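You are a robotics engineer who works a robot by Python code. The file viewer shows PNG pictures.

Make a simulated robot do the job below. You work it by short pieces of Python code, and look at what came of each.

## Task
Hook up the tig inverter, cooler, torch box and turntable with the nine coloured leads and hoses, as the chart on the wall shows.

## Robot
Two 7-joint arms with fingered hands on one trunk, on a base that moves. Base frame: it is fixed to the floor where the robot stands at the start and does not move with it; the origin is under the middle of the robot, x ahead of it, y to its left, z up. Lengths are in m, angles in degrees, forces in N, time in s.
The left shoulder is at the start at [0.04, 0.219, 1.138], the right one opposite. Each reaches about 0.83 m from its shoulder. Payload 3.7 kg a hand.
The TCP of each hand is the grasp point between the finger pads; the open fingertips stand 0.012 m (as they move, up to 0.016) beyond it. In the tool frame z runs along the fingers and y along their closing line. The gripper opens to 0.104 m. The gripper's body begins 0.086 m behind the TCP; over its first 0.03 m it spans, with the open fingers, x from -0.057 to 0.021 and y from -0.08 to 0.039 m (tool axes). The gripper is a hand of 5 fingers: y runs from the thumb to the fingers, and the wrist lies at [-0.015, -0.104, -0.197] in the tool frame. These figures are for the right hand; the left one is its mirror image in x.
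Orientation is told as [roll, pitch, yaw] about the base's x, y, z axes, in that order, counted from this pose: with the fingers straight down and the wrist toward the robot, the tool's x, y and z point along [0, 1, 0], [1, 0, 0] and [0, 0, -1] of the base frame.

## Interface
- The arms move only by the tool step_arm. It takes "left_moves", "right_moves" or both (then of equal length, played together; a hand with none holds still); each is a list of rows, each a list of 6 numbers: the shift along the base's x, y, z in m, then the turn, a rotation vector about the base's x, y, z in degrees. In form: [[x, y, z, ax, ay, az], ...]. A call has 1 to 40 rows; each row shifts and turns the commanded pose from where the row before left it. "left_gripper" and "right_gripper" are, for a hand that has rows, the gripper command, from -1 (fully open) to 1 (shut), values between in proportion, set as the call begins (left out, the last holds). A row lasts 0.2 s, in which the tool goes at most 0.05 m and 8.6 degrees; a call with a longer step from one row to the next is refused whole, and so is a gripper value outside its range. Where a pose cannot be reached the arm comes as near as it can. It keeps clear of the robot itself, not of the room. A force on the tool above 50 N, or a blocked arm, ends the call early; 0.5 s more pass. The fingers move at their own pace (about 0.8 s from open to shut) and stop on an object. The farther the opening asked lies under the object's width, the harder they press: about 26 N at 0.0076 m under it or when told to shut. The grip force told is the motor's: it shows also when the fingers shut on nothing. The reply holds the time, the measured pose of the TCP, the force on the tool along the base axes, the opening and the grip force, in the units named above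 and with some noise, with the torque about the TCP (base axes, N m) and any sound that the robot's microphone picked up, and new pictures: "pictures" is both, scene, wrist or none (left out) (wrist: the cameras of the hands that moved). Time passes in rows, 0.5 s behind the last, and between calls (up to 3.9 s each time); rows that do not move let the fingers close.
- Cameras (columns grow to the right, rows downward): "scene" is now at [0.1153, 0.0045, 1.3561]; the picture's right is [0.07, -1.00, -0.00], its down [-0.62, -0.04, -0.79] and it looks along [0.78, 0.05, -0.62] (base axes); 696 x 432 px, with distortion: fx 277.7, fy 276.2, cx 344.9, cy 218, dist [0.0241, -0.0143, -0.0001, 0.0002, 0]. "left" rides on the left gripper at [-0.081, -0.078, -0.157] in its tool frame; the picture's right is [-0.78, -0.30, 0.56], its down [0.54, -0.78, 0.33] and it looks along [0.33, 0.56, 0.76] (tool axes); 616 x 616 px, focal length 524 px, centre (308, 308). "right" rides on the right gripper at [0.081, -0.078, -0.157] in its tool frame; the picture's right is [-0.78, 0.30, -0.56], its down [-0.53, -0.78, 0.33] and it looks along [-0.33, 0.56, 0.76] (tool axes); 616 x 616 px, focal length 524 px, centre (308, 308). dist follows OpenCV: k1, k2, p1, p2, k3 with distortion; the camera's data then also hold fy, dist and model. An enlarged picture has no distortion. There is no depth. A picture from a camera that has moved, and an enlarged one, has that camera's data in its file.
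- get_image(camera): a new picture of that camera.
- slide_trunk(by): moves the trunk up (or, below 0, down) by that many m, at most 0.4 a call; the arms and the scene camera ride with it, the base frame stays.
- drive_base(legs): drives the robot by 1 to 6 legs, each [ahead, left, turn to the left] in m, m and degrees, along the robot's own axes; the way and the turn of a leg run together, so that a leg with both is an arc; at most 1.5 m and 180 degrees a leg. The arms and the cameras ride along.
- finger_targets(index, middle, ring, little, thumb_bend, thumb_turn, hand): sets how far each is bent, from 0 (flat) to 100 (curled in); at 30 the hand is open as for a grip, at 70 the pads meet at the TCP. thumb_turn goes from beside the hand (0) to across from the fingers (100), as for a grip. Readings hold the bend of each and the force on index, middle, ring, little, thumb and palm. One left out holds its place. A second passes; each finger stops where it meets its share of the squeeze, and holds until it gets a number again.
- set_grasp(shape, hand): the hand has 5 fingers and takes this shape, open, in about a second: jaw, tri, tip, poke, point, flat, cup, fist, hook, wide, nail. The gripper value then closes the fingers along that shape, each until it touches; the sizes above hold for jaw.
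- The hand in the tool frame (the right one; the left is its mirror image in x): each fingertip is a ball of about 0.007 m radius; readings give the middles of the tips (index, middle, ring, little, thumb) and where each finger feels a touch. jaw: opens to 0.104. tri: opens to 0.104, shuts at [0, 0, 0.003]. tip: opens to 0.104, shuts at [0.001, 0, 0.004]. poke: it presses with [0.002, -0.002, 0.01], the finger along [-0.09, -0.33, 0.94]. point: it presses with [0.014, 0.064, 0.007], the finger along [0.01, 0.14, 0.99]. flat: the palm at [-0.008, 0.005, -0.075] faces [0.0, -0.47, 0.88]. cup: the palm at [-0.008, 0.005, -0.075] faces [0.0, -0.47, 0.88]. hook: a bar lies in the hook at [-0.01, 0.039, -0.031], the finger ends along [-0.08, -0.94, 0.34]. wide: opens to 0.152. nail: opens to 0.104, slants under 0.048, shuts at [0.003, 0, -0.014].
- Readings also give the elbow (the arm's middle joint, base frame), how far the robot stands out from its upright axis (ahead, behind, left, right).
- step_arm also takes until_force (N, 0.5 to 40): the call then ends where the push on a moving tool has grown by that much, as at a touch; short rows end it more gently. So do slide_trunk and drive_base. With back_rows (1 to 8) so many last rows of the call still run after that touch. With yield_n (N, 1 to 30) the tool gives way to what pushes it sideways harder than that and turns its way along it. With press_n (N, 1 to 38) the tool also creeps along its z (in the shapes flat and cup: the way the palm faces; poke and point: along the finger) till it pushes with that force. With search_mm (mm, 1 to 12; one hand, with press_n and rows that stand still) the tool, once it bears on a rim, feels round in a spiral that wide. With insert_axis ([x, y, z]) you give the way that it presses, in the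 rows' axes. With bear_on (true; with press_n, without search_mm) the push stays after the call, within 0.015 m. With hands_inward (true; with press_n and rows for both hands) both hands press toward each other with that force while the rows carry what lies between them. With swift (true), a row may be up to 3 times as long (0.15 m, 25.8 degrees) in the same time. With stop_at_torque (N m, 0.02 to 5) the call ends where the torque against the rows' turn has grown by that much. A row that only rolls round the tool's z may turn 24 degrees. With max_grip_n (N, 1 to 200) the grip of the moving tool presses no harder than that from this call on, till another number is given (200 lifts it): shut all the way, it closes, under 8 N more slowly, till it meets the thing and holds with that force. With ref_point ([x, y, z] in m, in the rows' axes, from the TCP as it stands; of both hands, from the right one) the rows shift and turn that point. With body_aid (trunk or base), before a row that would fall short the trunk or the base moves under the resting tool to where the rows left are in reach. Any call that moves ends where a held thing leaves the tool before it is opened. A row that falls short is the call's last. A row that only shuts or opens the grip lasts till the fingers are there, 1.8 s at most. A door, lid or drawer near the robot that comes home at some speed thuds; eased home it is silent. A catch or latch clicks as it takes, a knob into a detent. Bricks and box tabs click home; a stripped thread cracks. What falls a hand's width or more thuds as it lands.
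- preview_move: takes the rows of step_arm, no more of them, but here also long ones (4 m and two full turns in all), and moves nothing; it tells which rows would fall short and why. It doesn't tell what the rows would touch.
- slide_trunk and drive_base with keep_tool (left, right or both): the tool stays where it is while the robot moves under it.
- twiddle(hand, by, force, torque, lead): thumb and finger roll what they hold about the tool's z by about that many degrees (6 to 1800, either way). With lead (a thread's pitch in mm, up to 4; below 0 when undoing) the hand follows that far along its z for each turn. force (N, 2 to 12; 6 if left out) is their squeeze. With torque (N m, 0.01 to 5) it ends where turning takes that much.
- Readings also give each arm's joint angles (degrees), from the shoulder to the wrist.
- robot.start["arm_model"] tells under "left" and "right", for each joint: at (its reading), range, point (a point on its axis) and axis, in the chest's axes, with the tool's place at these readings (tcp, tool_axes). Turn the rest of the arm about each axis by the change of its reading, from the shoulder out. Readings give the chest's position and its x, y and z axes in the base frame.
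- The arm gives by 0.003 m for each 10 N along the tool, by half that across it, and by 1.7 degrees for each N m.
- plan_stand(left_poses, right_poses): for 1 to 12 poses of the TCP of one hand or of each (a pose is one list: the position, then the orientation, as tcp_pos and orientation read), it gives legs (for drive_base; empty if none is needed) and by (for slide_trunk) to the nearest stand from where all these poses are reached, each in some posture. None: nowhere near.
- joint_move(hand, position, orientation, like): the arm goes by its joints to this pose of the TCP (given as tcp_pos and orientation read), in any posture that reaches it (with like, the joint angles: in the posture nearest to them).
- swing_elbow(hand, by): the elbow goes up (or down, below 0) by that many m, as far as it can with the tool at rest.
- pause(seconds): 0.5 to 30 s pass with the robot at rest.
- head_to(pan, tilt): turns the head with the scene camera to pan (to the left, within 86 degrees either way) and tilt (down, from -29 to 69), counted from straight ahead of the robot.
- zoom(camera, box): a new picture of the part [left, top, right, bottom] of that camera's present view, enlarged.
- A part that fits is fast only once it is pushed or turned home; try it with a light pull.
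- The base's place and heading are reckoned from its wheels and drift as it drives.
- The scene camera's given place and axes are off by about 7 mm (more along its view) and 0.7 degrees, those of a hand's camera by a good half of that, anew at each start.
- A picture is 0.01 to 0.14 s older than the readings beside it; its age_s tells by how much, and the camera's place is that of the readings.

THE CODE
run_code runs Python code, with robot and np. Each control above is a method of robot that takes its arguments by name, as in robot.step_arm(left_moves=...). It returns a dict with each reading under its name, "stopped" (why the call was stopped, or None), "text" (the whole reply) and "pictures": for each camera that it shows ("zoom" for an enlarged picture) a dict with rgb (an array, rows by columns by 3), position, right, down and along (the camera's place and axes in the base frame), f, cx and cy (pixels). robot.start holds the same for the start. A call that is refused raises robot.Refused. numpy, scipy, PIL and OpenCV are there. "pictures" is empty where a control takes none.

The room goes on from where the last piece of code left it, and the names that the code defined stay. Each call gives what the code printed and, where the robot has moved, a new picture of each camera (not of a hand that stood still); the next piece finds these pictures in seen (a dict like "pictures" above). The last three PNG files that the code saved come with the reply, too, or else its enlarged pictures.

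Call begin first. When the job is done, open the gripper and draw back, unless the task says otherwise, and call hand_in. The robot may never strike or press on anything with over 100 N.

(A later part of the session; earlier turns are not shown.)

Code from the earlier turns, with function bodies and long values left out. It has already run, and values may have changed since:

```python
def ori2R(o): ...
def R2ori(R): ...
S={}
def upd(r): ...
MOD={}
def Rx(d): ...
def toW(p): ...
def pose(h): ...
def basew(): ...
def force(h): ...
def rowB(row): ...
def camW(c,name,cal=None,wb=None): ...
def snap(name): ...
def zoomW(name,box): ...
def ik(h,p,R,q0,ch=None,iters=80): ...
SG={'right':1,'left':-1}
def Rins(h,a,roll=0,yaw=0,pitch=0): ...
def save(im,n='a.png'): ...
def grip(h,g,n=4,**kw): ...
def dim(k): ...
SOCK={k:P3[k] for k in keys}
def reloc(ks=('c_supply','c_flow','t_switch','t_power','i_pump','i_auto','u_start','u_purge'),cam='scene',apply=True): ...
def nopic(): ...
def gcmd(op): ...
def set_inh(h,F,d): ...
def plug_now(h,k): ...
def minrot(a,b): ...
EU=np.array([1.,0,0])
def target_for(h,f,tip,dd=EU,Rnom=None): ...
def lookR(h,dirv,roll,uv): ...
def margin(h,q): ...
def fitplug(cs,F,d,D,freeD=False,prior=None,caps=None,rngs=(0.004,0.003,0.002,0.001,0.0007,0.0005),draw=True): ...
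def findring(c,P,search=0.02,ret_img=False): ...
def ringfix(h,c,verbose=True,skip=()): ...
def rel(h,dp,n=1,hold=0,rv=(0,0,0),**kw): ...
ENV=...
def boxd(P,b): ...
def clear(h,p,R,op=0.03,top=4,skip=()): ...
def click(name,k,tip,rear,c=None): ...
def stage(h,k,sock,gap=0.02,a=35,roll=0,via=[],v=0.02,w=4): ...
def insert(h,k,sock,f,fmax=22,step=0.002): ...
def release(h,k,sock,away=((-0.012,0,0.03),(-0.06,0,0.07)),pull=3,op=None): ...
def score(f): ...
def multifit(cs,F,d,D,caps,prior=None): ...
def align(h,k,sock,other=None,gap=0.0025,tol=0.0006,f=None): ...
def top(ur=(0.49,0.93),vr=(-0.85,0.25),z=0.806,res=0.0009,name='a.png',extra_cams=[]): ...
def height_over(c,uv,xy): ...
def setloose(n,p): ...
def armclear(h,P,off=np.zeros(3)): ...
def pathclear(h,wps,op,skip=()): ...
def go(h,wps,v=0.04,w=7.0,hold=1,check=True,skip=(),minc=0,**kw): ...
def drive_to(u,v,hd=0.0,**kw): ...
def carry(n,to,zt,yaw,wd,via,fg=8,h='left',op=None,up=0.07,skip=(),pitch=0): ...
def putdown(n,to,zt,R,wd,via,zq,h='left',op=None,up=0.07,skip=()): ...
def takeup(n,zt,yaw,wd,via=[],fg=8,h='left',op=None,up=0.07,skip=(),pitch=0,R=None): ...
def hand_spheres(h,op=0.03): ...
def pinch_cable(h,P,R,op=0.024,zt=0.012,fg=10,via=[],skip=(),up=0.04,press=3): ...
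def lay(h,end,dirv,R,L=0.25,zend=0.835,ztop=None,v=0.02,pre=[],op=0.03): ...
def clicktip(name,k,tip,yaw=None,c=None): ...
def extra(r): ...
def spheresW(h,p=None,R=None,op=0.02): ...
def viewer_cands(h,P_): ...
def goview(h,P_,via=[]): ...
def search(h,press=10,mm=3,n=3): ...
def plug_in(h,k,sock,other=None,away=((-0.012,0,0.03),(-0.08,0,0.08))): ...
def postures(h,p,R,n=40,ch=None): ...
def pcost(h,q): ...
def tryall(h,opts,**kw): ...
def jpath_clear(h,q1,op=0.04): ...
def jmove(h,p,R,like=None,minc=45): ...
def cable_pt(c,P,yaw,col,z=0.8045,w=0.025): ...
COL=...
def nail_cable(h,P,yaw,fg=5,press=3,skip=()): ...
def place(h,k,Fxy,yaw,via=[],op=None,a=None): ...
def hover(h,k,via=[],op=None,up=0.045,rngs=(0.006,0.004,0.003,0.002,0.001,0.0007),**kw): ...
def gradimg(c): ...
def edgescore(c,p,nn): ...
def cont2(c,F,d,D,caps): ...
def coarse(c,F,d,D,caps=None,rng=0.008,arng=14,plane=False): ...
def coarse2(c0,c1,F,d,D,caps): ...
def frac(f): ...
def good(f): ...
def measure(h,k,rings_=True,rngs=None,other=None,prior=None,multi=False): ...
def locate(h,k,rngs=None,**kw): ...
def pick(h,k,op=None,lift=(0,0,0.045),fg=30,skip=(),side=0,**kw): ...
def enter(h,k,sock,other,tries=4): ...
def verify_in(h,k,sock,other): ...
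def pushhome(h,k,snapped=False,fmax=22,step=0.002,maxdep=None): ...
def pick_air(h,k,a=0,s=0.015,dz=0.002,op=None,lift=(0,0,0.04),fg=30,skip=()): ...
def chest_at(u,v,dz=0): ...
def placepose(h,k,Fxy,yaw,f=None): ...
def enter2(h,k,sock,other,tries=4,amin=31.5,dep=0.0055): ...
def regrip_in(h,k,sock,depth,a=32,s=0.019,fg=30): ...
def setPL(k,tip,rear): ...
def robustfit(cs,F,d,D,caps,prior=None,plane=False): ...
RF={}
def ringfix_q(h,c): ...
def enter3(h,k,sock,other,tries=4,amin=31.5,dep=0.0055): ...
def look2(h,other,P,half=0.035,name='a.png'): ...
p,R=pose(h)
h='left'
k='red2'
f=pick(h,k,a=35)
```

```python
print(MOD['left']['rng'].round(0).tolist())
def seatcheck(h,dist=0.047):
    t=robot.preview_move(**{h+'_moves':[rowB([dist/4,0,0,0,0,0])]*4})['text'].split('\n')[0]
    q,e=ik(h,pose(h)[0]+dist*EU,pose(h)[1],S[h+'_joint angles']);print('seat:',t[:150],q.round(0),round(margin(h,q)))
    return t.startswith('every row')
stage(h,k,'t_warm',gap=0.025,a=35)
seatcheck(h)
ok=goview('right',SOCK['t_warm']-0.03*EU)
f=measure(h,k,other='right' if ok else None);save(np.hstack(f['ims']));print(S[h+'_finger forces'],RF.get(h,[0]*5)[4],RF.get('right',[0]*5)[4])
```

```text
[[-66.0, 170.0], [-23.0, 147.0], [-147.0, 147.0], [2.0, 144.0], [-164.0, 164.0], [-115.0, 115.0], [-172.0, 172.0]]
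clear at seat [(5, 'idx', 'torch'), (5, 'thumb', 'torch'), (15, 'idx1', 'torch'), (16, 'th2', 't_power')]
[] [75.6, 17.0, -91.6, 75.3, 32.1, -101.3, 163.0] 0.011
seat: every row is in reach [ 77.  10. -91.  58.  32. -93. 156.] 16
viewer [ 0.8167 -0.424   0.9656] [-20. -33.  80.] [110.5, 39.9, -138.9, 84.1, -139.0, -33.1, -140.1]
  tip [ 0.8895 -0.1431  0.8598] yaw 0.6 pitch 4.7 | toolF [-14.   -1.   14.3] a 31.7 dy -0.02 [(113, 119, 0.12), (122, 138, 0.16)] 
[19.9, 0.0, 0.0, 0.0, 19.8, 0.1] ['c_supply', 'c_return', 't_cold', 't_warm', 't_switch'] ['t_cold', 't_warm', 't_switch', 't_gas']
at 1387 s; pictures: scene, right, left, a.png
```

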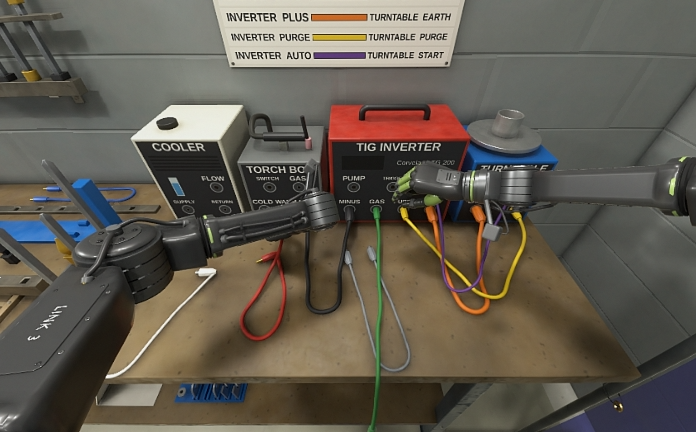

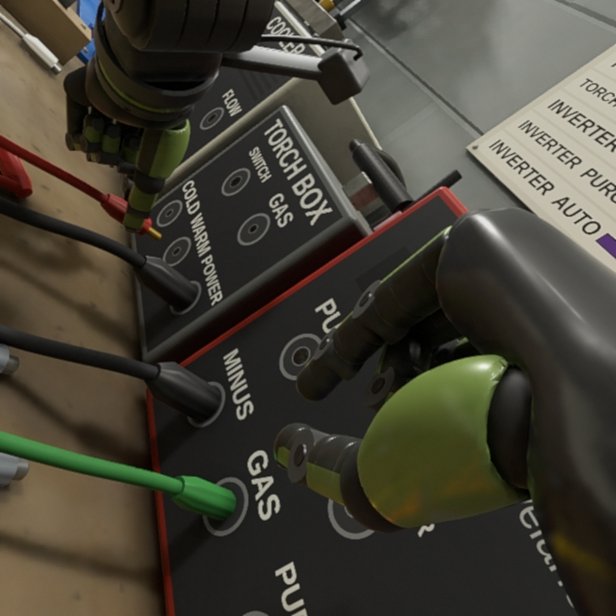

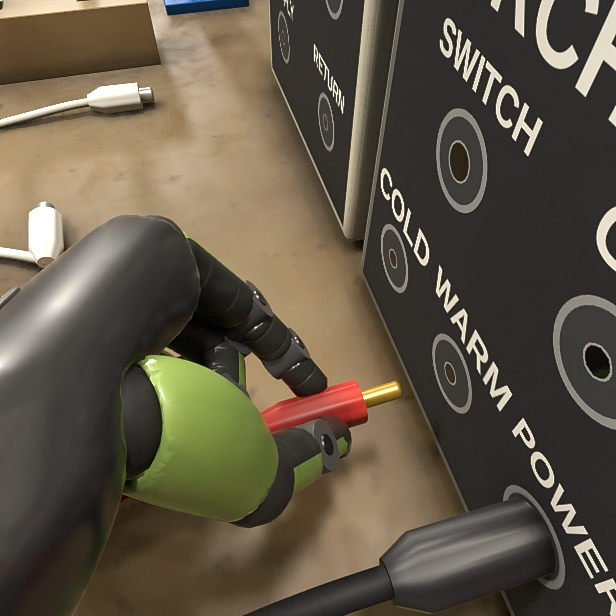

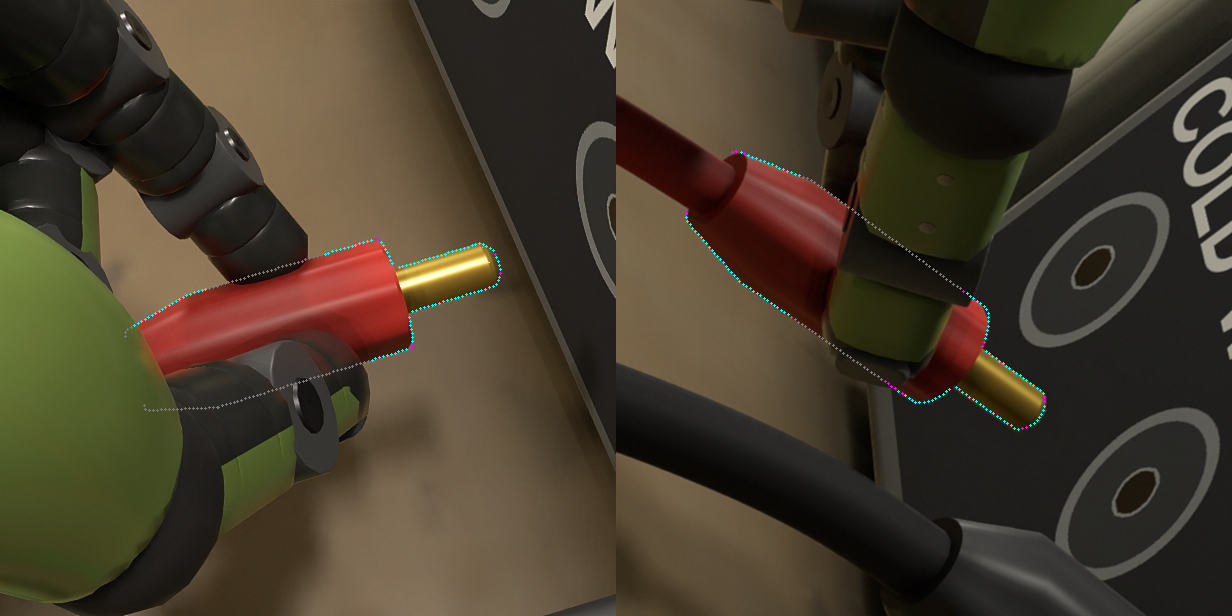

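```python
def finish(h,k,sock,other,amin=31,dep=0.0055):
    f=enter3(h,k,sock,other,amin=amin,dep=dep)
    if f is None:return False
    ok,f=verify_in(h,k,sock,other);print(ok,S[h+'_finger forces'])
    if not(ok and good(f)):return False
    pit=np.degrees(np.arcsin(f['d'][2]))
    if abs(pit)>2.5:
        rel(h,[0.0003,0,np.clip(np.radians(pit)*(dim(k)[5]+0.012),-0.004,0.004)],2,2);print('levelled',force(h).round(1))
    sn=pushhome(h,k,maxdep=dim(k)[5]+0.001)
    look2(h,other,SOCK[sock]-0.015*EU,name='c.png')
    if sn:release(h,k,sock)
    return sn
sn=finish(h,k,'t_warm','right');print(sn)
```

```text
tip [ 0.8895 -0.1431  0.8598] yaw 0.7 pitch 4.7 | toolF [-14.1  -1.   14.3] a 31.7 dy -0.01 [(114, 119, 0.12), (126, 139, 0.18)] 
keep pitch 0
  tip [ 0.8962 -0.1418  0.861 ] yaw 0.0 pitch 1.5 | toolF [-14.6  -1.2  16.3] a 30.2 dy -0.01 [(118, 122, 0.13), (127, 148, 0.18)] 
far err mm [-14.6   0.3   0.6] ['c_return', 't_cold', 't_warm', 't_switch', 't_gas'] ['t_cold', 't_warm', 't_switch', 't_gas']
  tip [ 0.9059 -0.142   0.8596] yaw -0.2 pitch 2.9 | toolF [-14.6  -1.2  13.4] a 28.8 dy -0.02 [(119, 124, 0.14), (128, 134, 0.15)] 
err mm [-4.9  0.  -0.7]
  tip [ 0.908  -0.1418  0.8604] yaw -0.1 pitch 3.1 | toolF [-13.1  -2.3  14.9] a 28.6 dy -0.01 [(116, 119, 0.14), (136, 144, 0.19)] 
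err mm [-2.8  0.3  0. ]
entered 3.9 [-2.  -0.2 -0.5] False
  tip [ 0.9148 -0.1422  0.8605] yaw -1.0 pitch 3.5 | toolF [-12.1  -2.   15.8] a 28.2 dy -0.03 [(103, 116, 0.16), (131, 145, 0.22)] 
in-hole check mm [ 4.  -0.1  0.1]
True [19.2, 0.0, 0.0, 0.1, 19.3, 0.1]
levelled [-3.4  1.4 -0.7]
1.0:-2,1,-0 3.5:-4,1,-0 6.0:-3,2,-0 7.2:-6,-0,0 7.7:-8,0,1 8.3:-12,1,1 8.8:-13,2,2 12.9:-11,0,1['heard: snap'] 13.2:-14,-1,1 12.5:-17,0,1
snapped True 0.0108 [21.5, 0.0, 0.0, 0.0, 21.7, 0.0]
pull -0.5:-5.8 0.4:-2.7 -0.2:1.5 -1.3:3.5
released [-0.3  0.2 -0.7] []
True
at 1412 s; pictures: scene, left, a.png, b.png, c.png
```

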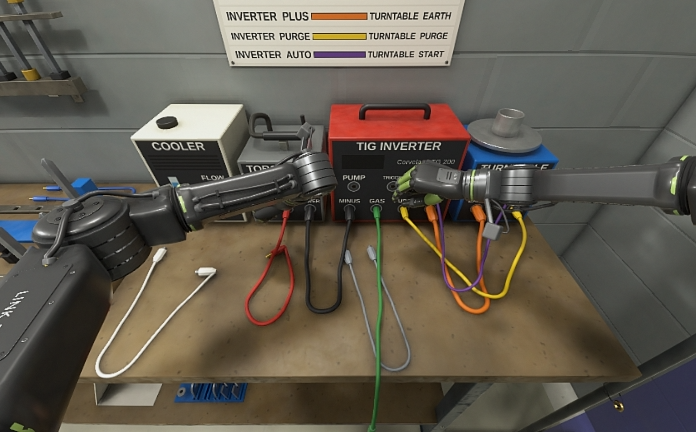

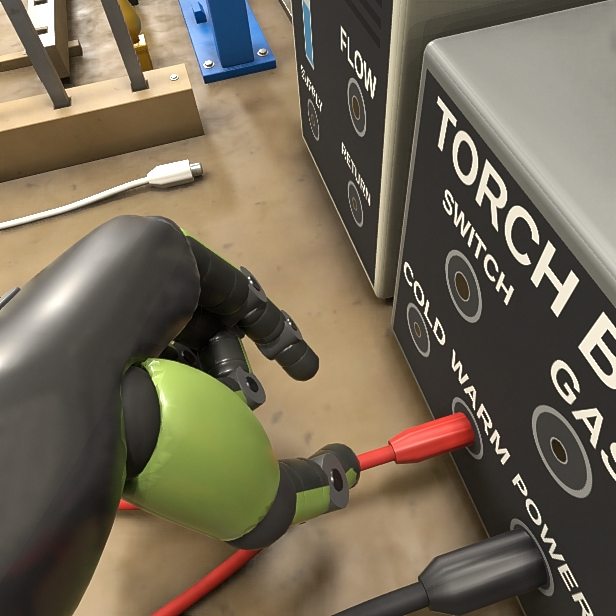

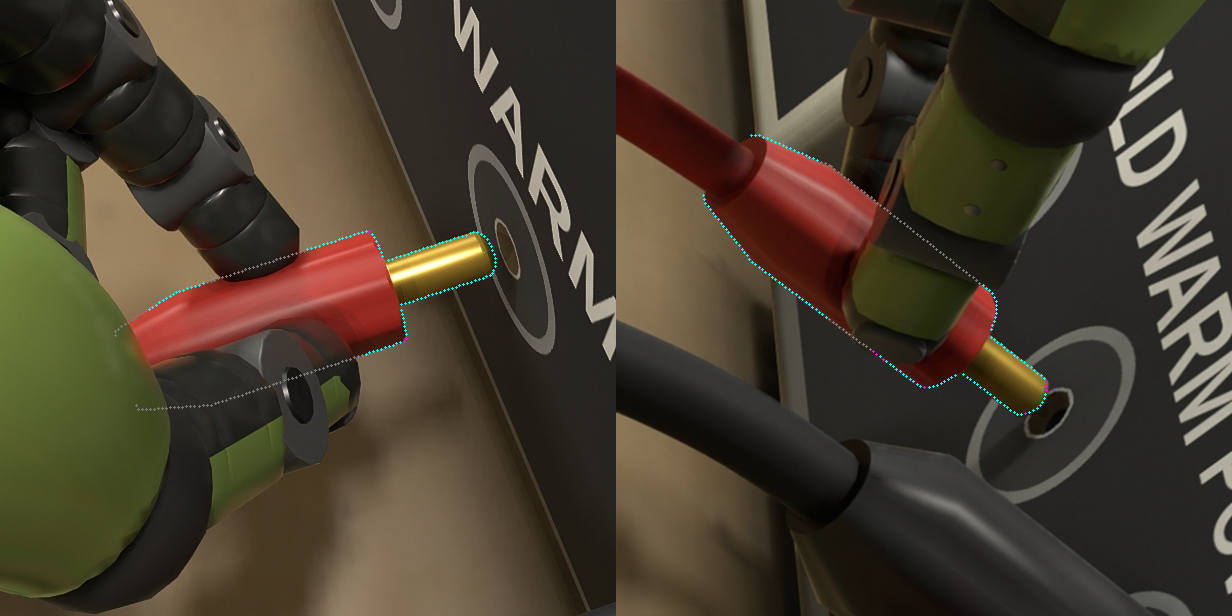

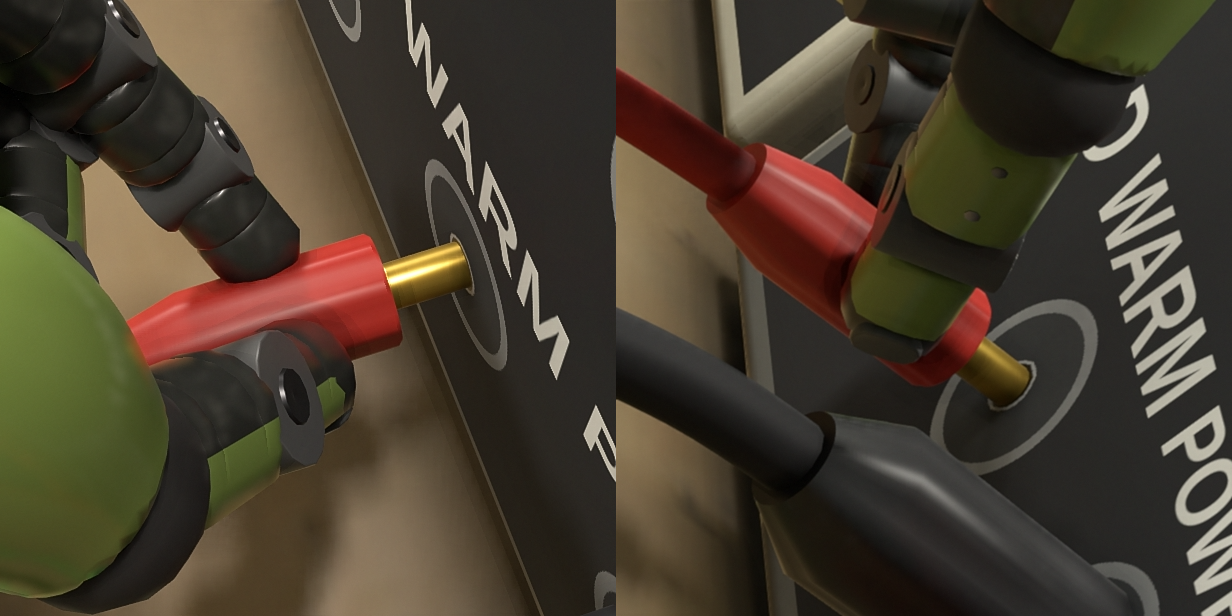

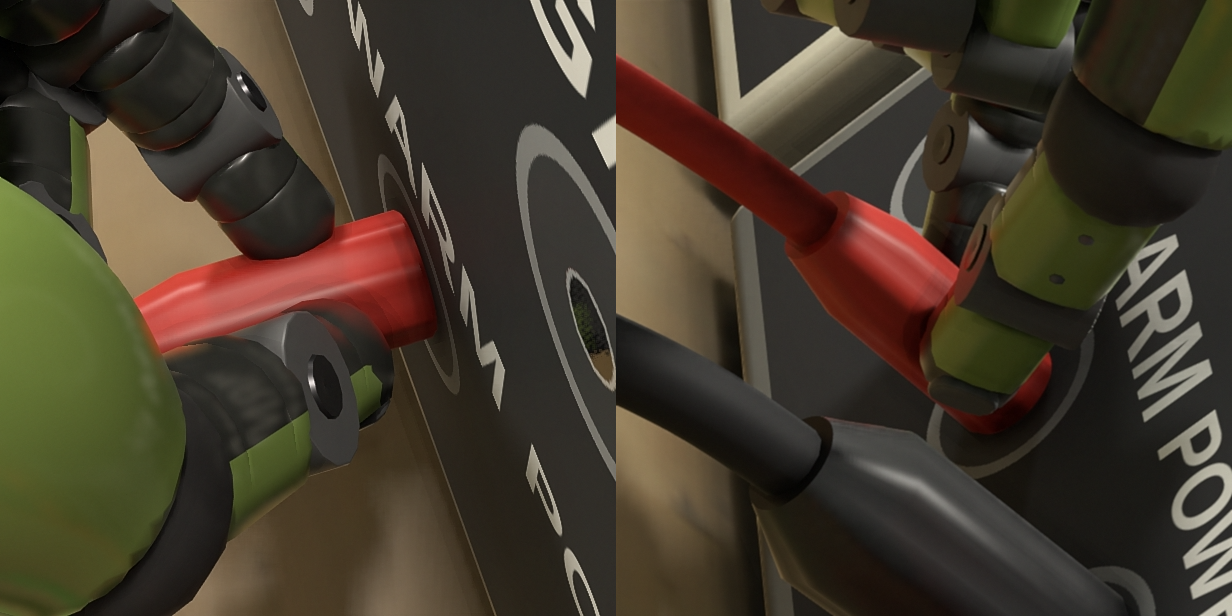

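```python
go('left',[(np.array([0.70,0.0,1.06]),Rins('left',15,0,-50))])
top(vr=(-0.35,0.25),res=0.0006)
```

```text
at 1415 s; pictures: scene, left, a.png
```

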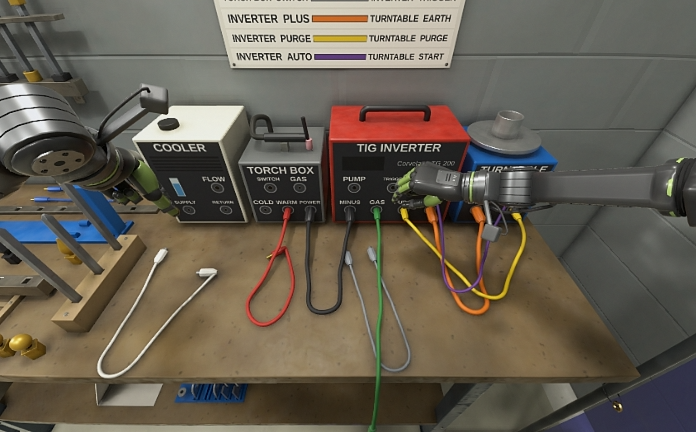

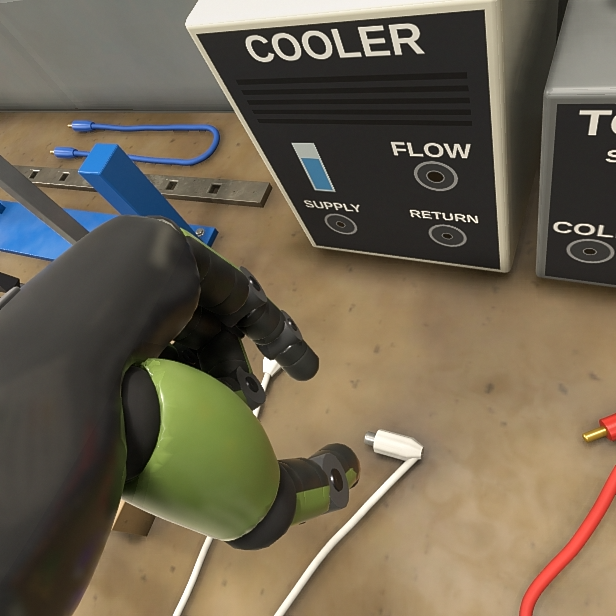

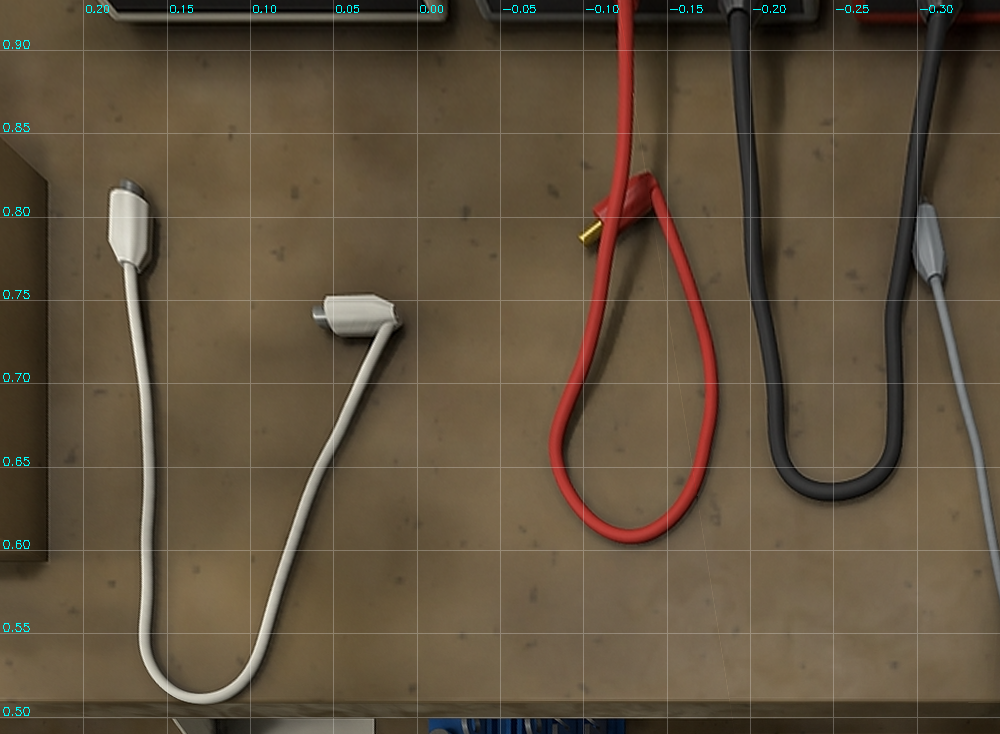

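```python
print(SG,COL.keys())
h='left';yaw=17;P=np.array([0.755,-0.167])
R=Rins(h,0,-4*SG[h],yaw);print(R2ori(R))
Rh=Rins(h,0,4,5)
go(h,[(np.array([0.72,-0.12,0.98]),Rins(h,5,0,-20)),(np.array([0.735,-0.172,0.875]),R)],**{h+'_gripper':gcmd(0.026)});upd(robot.pause(seconds=0.5))
c=snap(h);P2,yaw2=cable_pt(c,P,yaw,COL['red'],w=0.02);print(P2,yaw2,S[h+'_joint angles']);nopic()
```

```text
{'right': 1, 'left': -1} dict_keys(['yellow', 'green', 'red', 'blue', 'purple', 'white', 'grey'])
[  0.  -4. 107.]
cable [(-0.015, np.float64(2.5), np.float64(8.7)), (0, np.float64(2.7), np.float64(8.4)), (0.015, np.float64(3.3), np.float64(8.4))]
[ 0.7542 -0.1643  0.8045] 18.432096184164653 [95.5, 5.2, -116.0, 64.1, 94.7, -109.2, 162.3]
at 1419 s; pictures: scene, left, a.png
```

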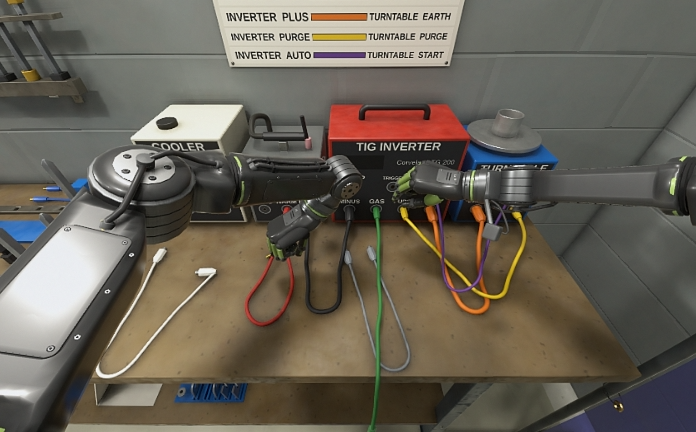

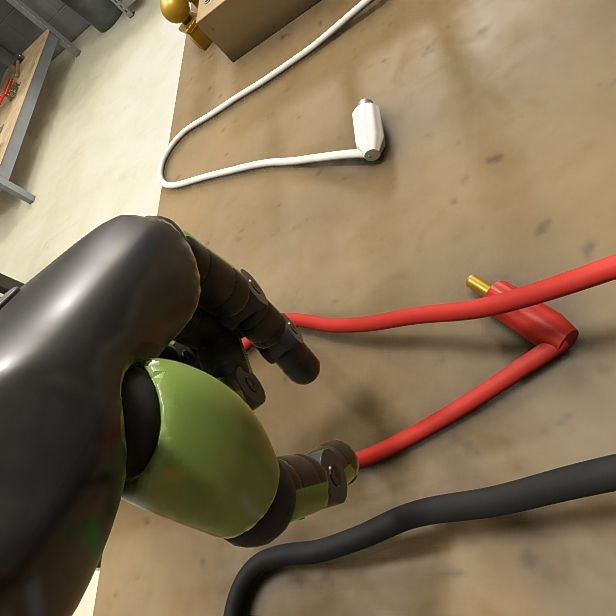

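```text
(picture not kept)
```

```python
pinch_cable(h,P2,R,op=0.022,fg=12,press=4)
go(h,[(pose(h)[0]+[-0.05,-0.012,0.02],R),(np.array([0.68,-0.16,0.95]),Rins(h,0,4,5))],v=0.012,w=3,hold=4)
print(S[h+'_opening'],S[h+'_finger forces'])
save(zoomW('scene',[180,150,380,350])['rgb'])
```

```text
at [ 0.1 -0.2  1.4] [-0.   0.2  1.4] [0.0, 0.0, 0.0, 0.0, 0.9, 0.1]
shut [1.  0.3 2.4] 0.0001 [0.0, 0.0, 0.0, 0.1, 0.0, 0.0] [-0.7  1.   4.9]
lifted 0.0001 [0.0, 0.0, 0.0, 0.1, 0.1, 0.1] [ 0.6 -0.2  0.1] []
0.0001 [0.1, 0.1, 0.0, 0.0, 0.0, 0.0]
at 1432 s; pictures: scene, left, a.png
```

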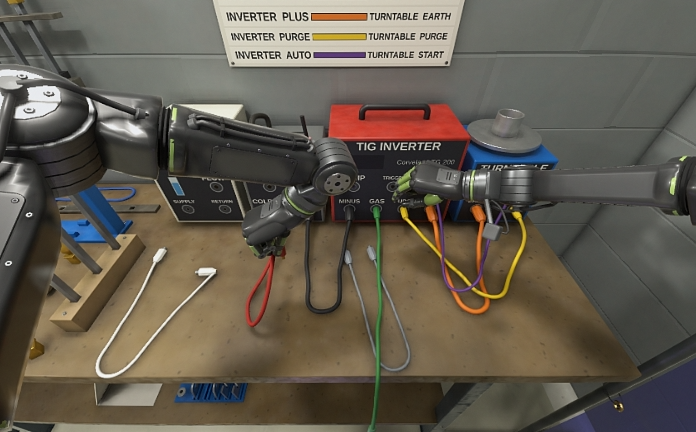

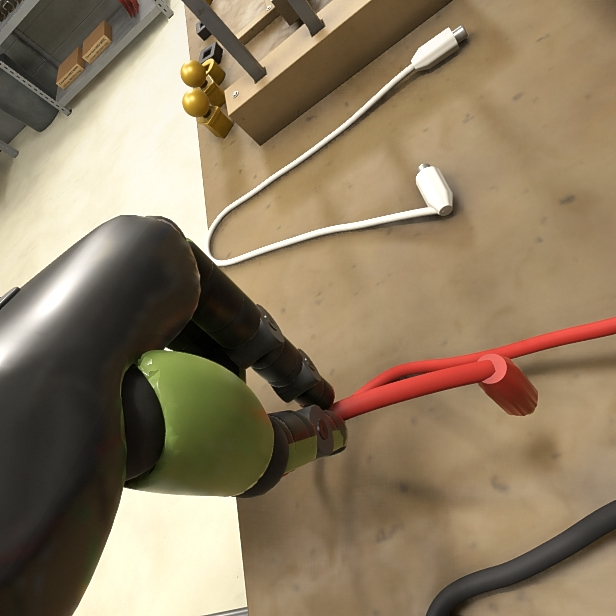

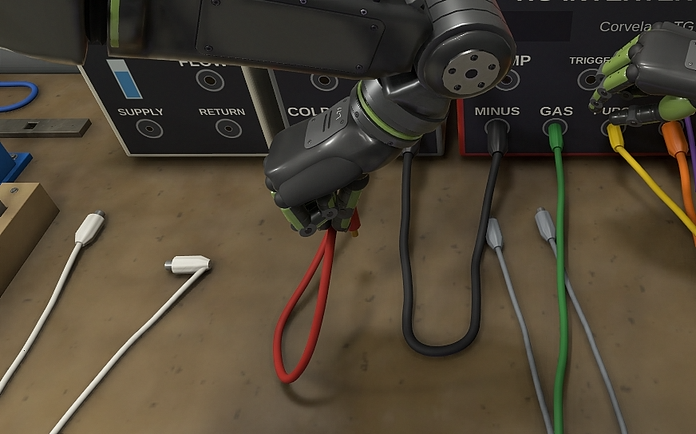

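```python
Rl=Rins(h,0,4,-12)
go(h,[(np.array([0.685,-0.09,0.955]),Rins(h,0,4,-5)),(np.array([0.70,-0.03,0.94]),Rl),(np.array([0.70,-0.03,0.885]),Rl)],v=0.012,w=3,hold=3)
go(h,[(np.array([0.685,-0.028,0.858]),Rl),(np.array([0.66,-0.024,0.832]),Rl),(np.array([0.645,-0.022,0.82]),Rl)],v=0.008,w=3,hold=2)
grip(h,gcmd(0.028),3)
go(h,[(np.array([0.645,-0.022,0.90]),Rl),(np.array([0.68,0.02,1.05]),Rins('left',15,0,-50))],v=0.025)
top(vr=(-0.35,0.25),res=0.0006)
```

```text
at 1445 s; pictures: scene, left, a.png
```

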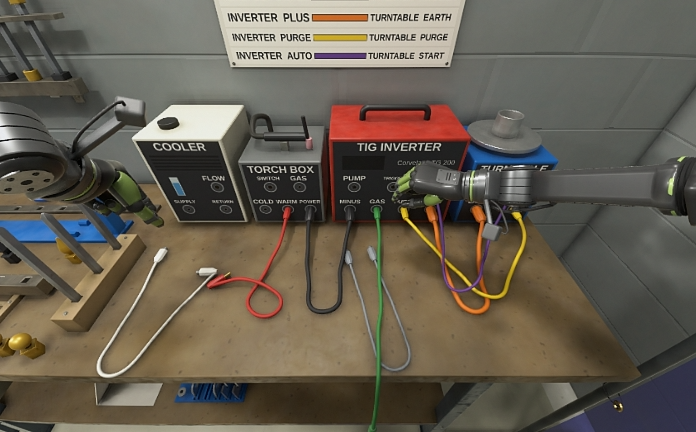

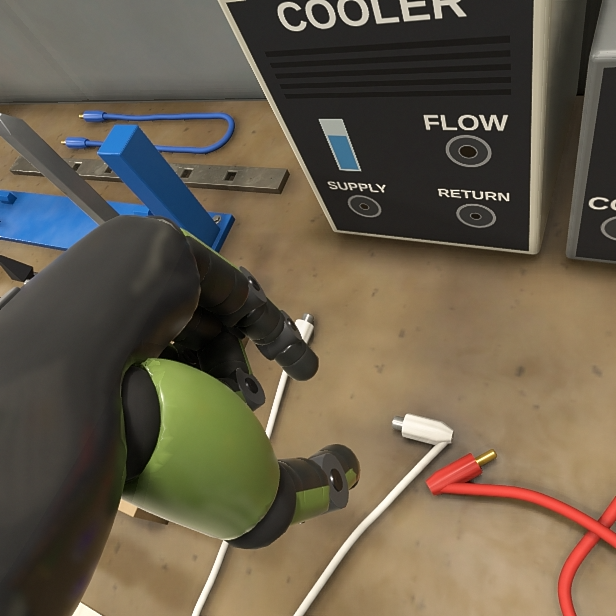

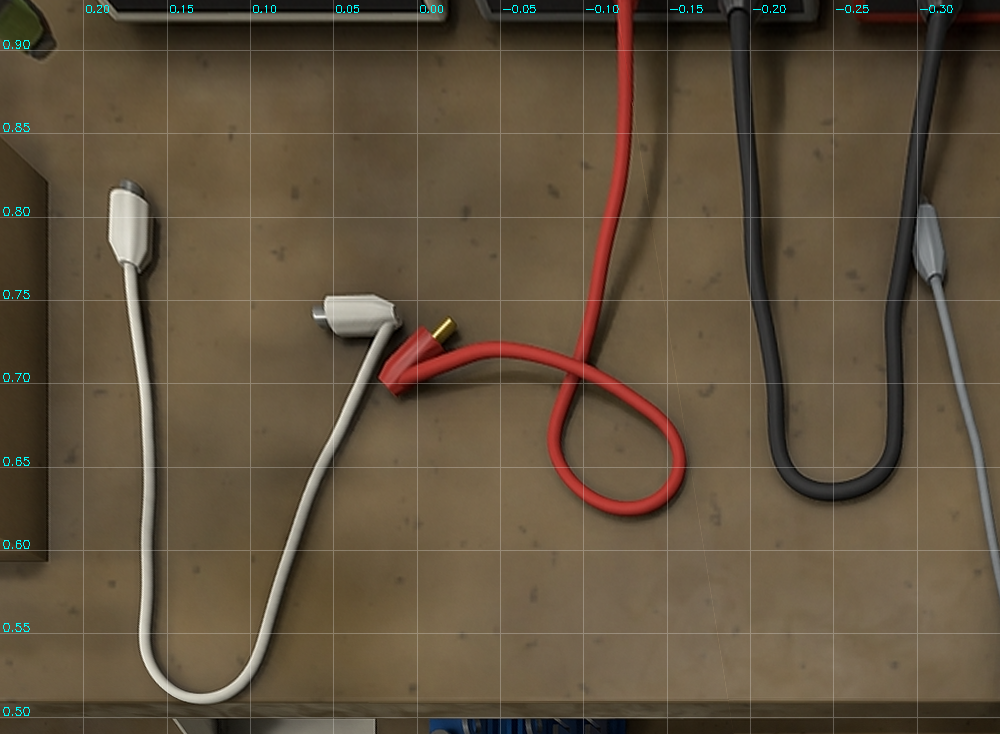

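```python
def unview(h,P=None,Rend=None):
    p,R=pose(h);s=SG[h]
    go(h,[(p+[-0.08,-0.02*s,0.09],R)])
    P=np.array(P if P is not None else p+[-0.12,-0.05*s,0.11]);Rend=Rend if Rend is not None else Rins(h,15,0,55*s)
    try: go(h,[(P,Rend)])
    except RuntimeError as ex:
        print('direct:',str(ex)[:120]);upd(robot.swing_elbow(hand=h,by=-0.12))
        go(h,[((pose(h)[0]+P)/2,ori2R([0,-10,0])),(P,Rend)])
    print(h,S[h+'_joint angles'],toW(S[h+'_elbow']))
unview('right',[0.68,-0.45,1.08],Rins('right',10,0,70))
go('left',[(np.array([0.60,0.0,1.24]),Rins('left',15,0,-55))])
```

```text
right [139.4, 40.9, -120.9, 121.0, -95.2, 69.5, -79.4] [ 0.4294 -0.7135  1.3241]
at 1452 s; pictures: scene, right, left
```

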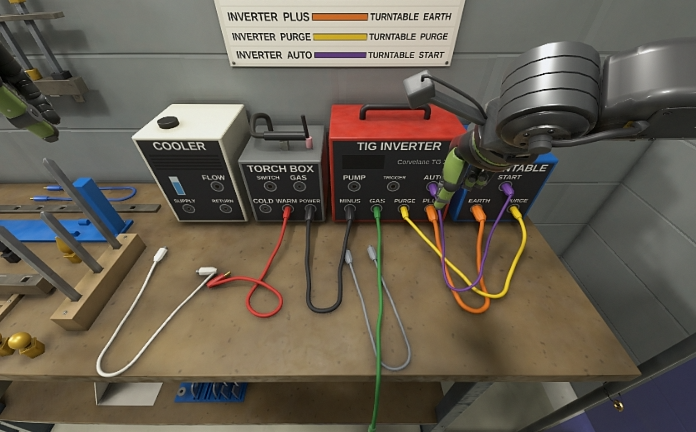

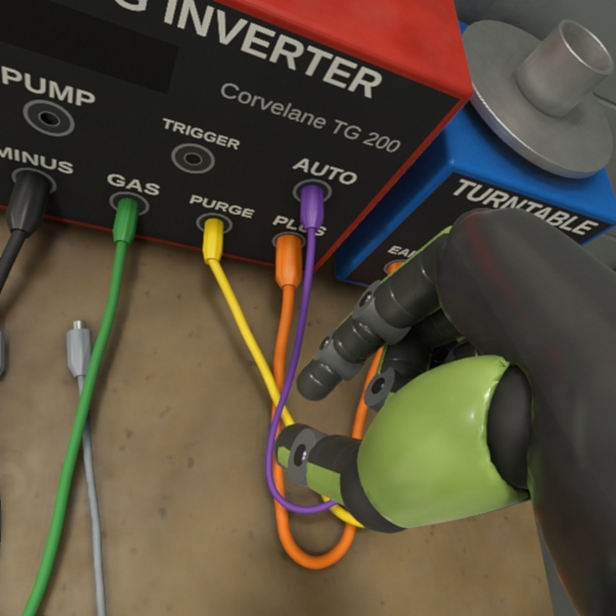

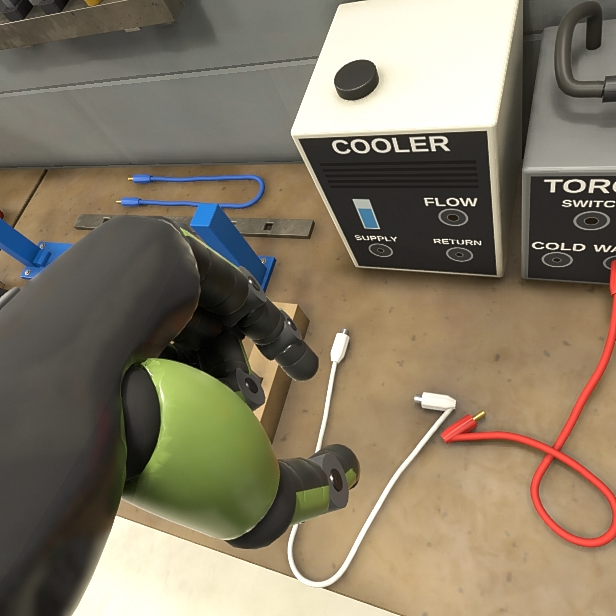

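```python
upd(robot.swing_elbow(hand='right',by=-0.12))
drive_to(0.20,-0.10)
reloc(['c_supply','c_return','c_flow','t_switch','t_gas','i_pump','t_cold'])
setPL('white2',(0.741,0.063),(0.739,0.013));setPL('white1',(0.822,0.173),(0.77,0.171))
h='right';k='white2'
f=hover(h,k,via=[(np.array([0.70,-0.08,0.98]),Rins('right',5,0,80))],a=0,s=0.011,op=0.028);save(np.hstack(f['ims']));print(S[h+'_joint angles'])
```

```text
reloc 7 shift mm [-1.1  4.3] deg -0.07 res mm [0.02 0.02 0.05 0.06 0.06 0.05 0.03] base [ 0.196 -0.096 -0.437]
white2 [0.7406 0.053  0.8097] 87.7
white1 [0.812  0.1726 0.8097] 2.2
clear []
locate white2 [0.7379 0.0466 0.8102] yaw 91.1 pitch -1.4 moved [-2.7 -6.4  0.5] [(153, 181, -0.1)] 
[83.8, -1.8, -98.6, 77.0, -131.9, 77.3, -91.2]
at 1459 s; pictures: scene, right, left, a.png
```

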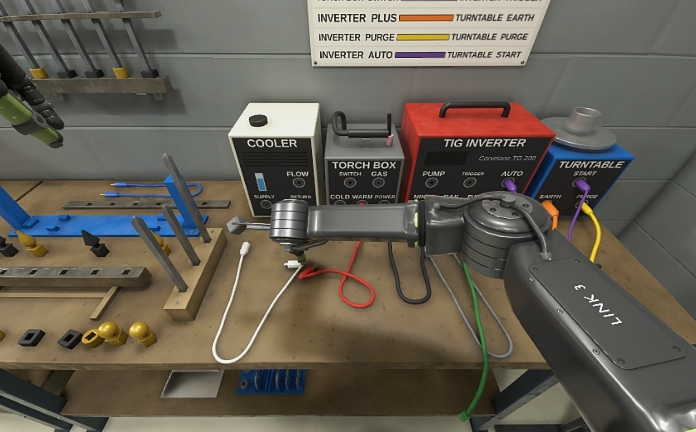

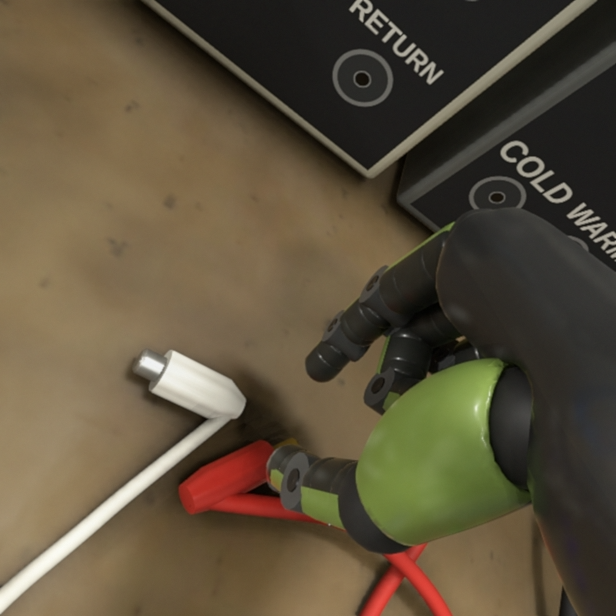

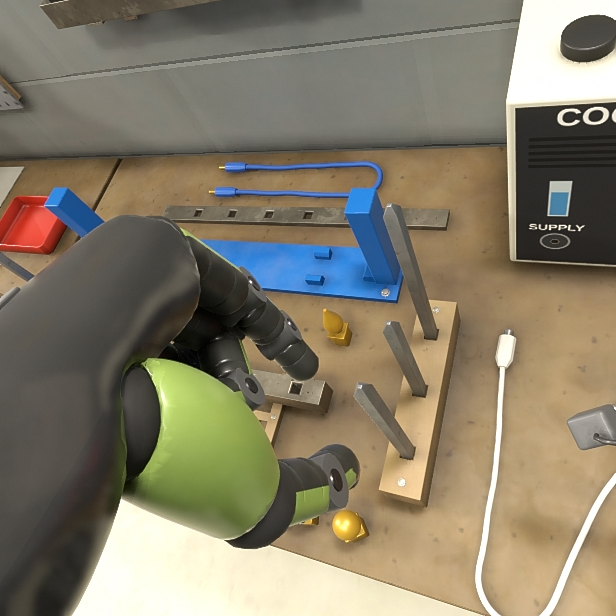

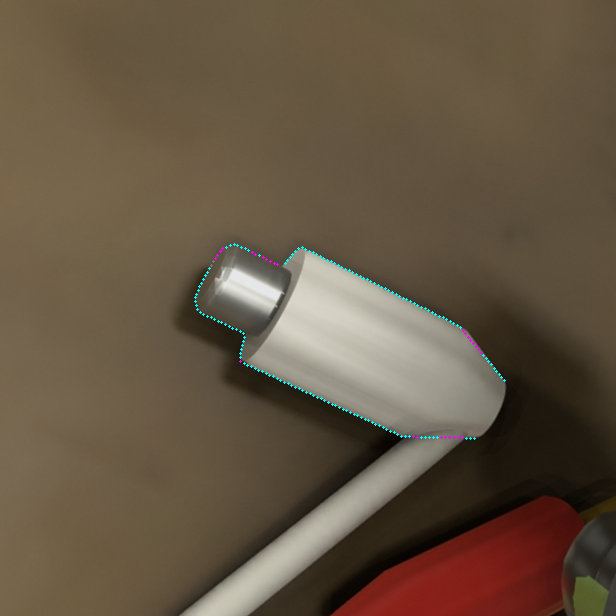

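```python
f=pick(h,k,a=0,s=0.010,op=0.028)
print(S[h+'_finger forces'],S[h+'_opening'])
assert min(S[h+'_finger forces'][0],S[h+'_finger forces'][4])>8
go('left',[(np.array([0.56,0.24,1.25]),None)])
upd(robot.slide_trunk(by=min(0.08,S['trunk travel left (down, up)'][1]-0.005)))
tryall(h,[[(np.array([0.69,0.05,1.05]),Rins(h,0,0,80,-25)),(np.array([0.67,0.05,1.22]),Rins(h,0,0,72,-45)),(np.array([0.67,0.04,1.36]),Rins(h,0,0,68,-60)),(np.array([0.67,0.0,1.49]),Rins(h,0,0,66,-70))]],v=0.015,w=4,hold=6)
print(S[h+'_finger forces'],S[h+'_joint angles'],toW(S['right_elbow']),pose('left')[0])
```

```text
at [-0.7  2.2  0.3] [ 0.2 -0.2 -1. ] [0.0, 0.0, 0.0, 0.1, 0.0, 0.0]
shut 0.01 [26.7, 0.0, 0.0, 0.1, 26.0, 0.0] [-0.5  0.3  0.9] []
lifted 0.0099 [25.6, 0.1, 0.0, 0.0, 25.6, 0.0]
  tip [0.7412 0.0563 0.8527] yaw 88.9 pitch -1.3 | toolF [10.4  2.3  3.7] a 1.0 dy 0.03 [(78, 85, -0.03)] 
[25.5, 0.0, 0.1, 0.0, 25.5, 0.0] 0.0099
[26.1, 0.1, 0.1, 0.0, 26.1, 0.1] [111.9, 9.3, -50.1, 92.2, -127.9, 88.0, -53.8] [ 0.5192 -0.356   1.3565] [0.56   0.2402 1.3301]
at 1482 s; pictures: scene, right, left, 2227_zoom.png
```

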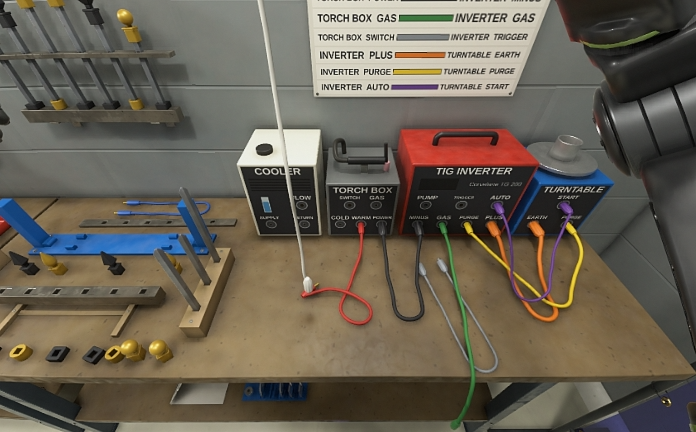

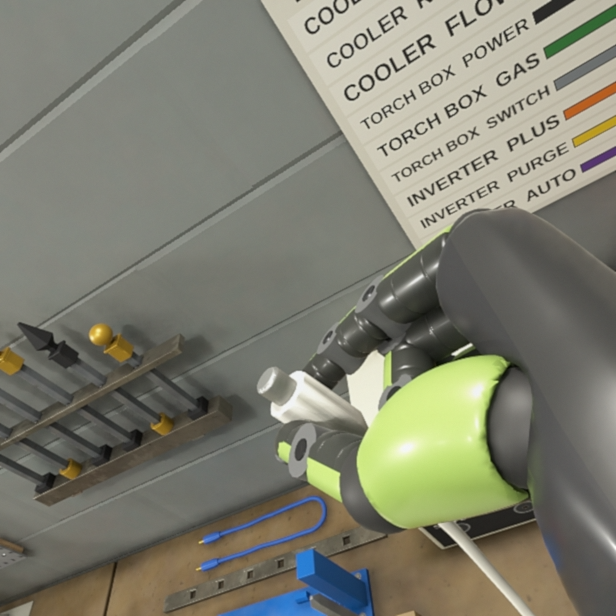

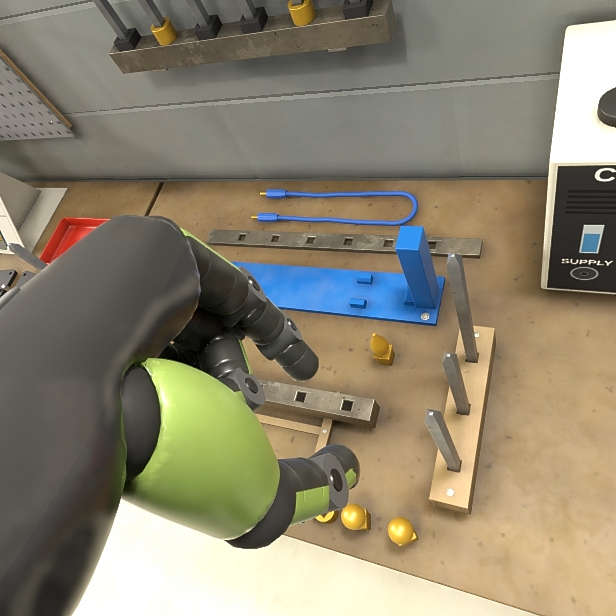

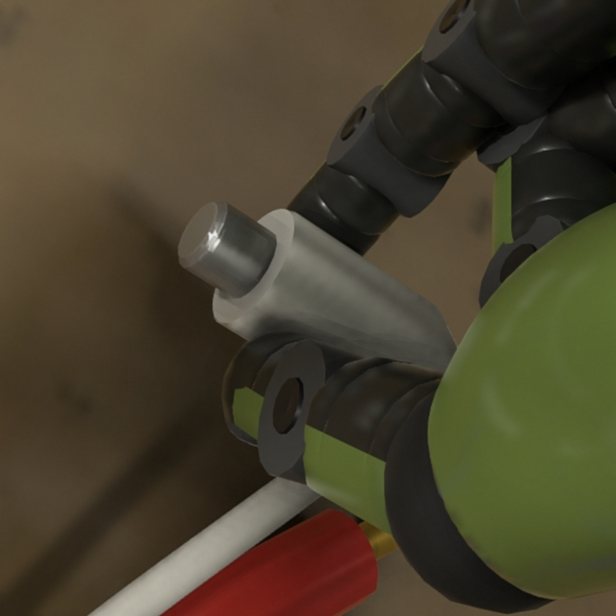

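```python
drive_to(0.15,-0.30);print(basew(),pose(h)[0],toW(S['right_elbow']))
go(h,[(np.array([0.61,-0.46,1.48]),Rins(h,0,0,66,-70))],v=0.012,w=3,hold=10)
upd(robot.pause(seconds=4));print(toW(S['right_elbow']),S[h+'_joint angles'])
c=snap('scene');save(zoomW('scene',[330,180,590,400])['rgb'])
```

```text
(np.float64(0.14947630972085998), np.float64(-0.2938222915154097), np.float64(-0.43708451381787583)) [ 0.6236 -0.2019  1.4925] [ 0.4747 -0.5555  1.3541]
[ 0.4128 -0.7369  1.2762] [99.0, 45.4, -30.8, 106.0, -105.6, 87.7, -74.6]
at 1497 s; pictures: scene, right, left, a.png
```

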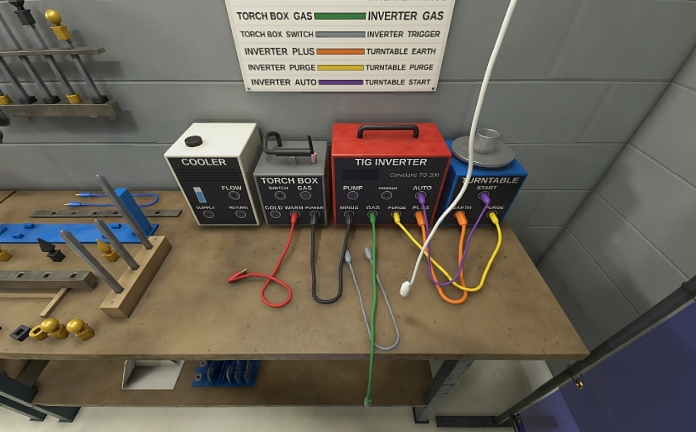

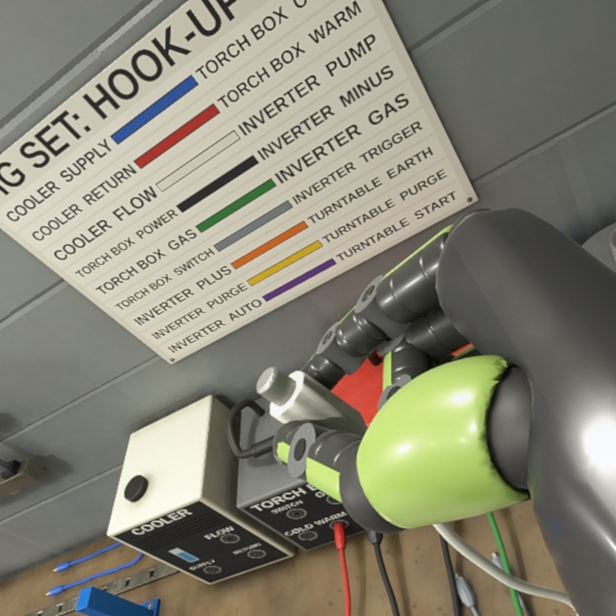

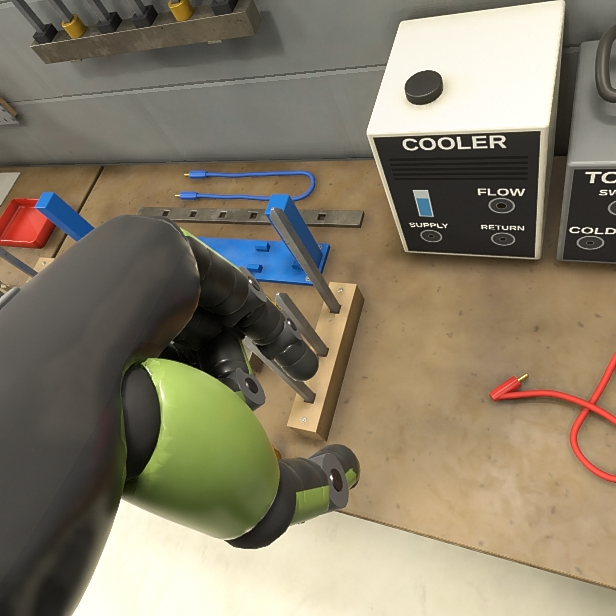

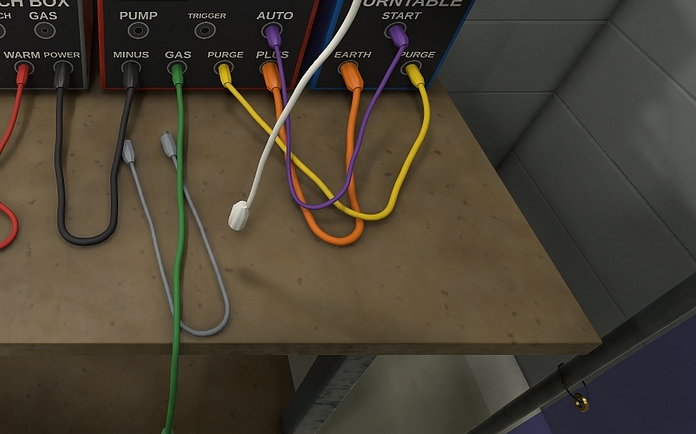

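```python
print(list(ENV.keys()))
go(h,[(np.array([0.605,-0.51,1.45]),Rins(h,0,0,60,-68)),(np.array([0.605,-0.51,1.405]),Rins(h,0,0,60,-66))],v=0.01,w=3,hold=6)
tryall(h,[[(np.array([0.605,-0.56,1.34]),Rins(h,0,0,55,-58)),(np.array([0.605,-0.63,1.24]),Rins(h,0,0,45,-45)),(np.array([0.60,-0.67,1.14]),Rins(h,0,0,45,-30)),(np.array([0.585,-0.63,1.06]),Rins(h,0,0,55,-15))],
 [(np.array([0.605,-0.56,1.34]),Rins(h,0,0,45,-58)),(np.array([0.605,-0.62,1.24]),Rins(h,0,0,30,-45)),(np.array([0.60,-0.64,1.14]),Rins(h,0,0,30,-30)),(np.array([0.585,-0.60,1.06]),Rins(h,0,0,45,-15))]],v=0.015,w=4,hold=2)
print(toW(S['right_elbow']))
upd(robot.slide_trunk(by=-0.08))
top(vr=(-0.87,-0.25))
```

```text
['table', 'cooler', 'torch', 'torchtop', 'inv', 'invh', 'turn', 'disc', 'curtain', 'pickblock', 'pickets', 'wall', 'rail', 'spears', 'jigpost', 'jigpost2', 'jig', 'pick2', 'block', 'fin2', 'fin1', 'collar']
[ 0.2545 -0.8232  1.1887]
at 1514 s; pictures: scene, right, left, a.png
```

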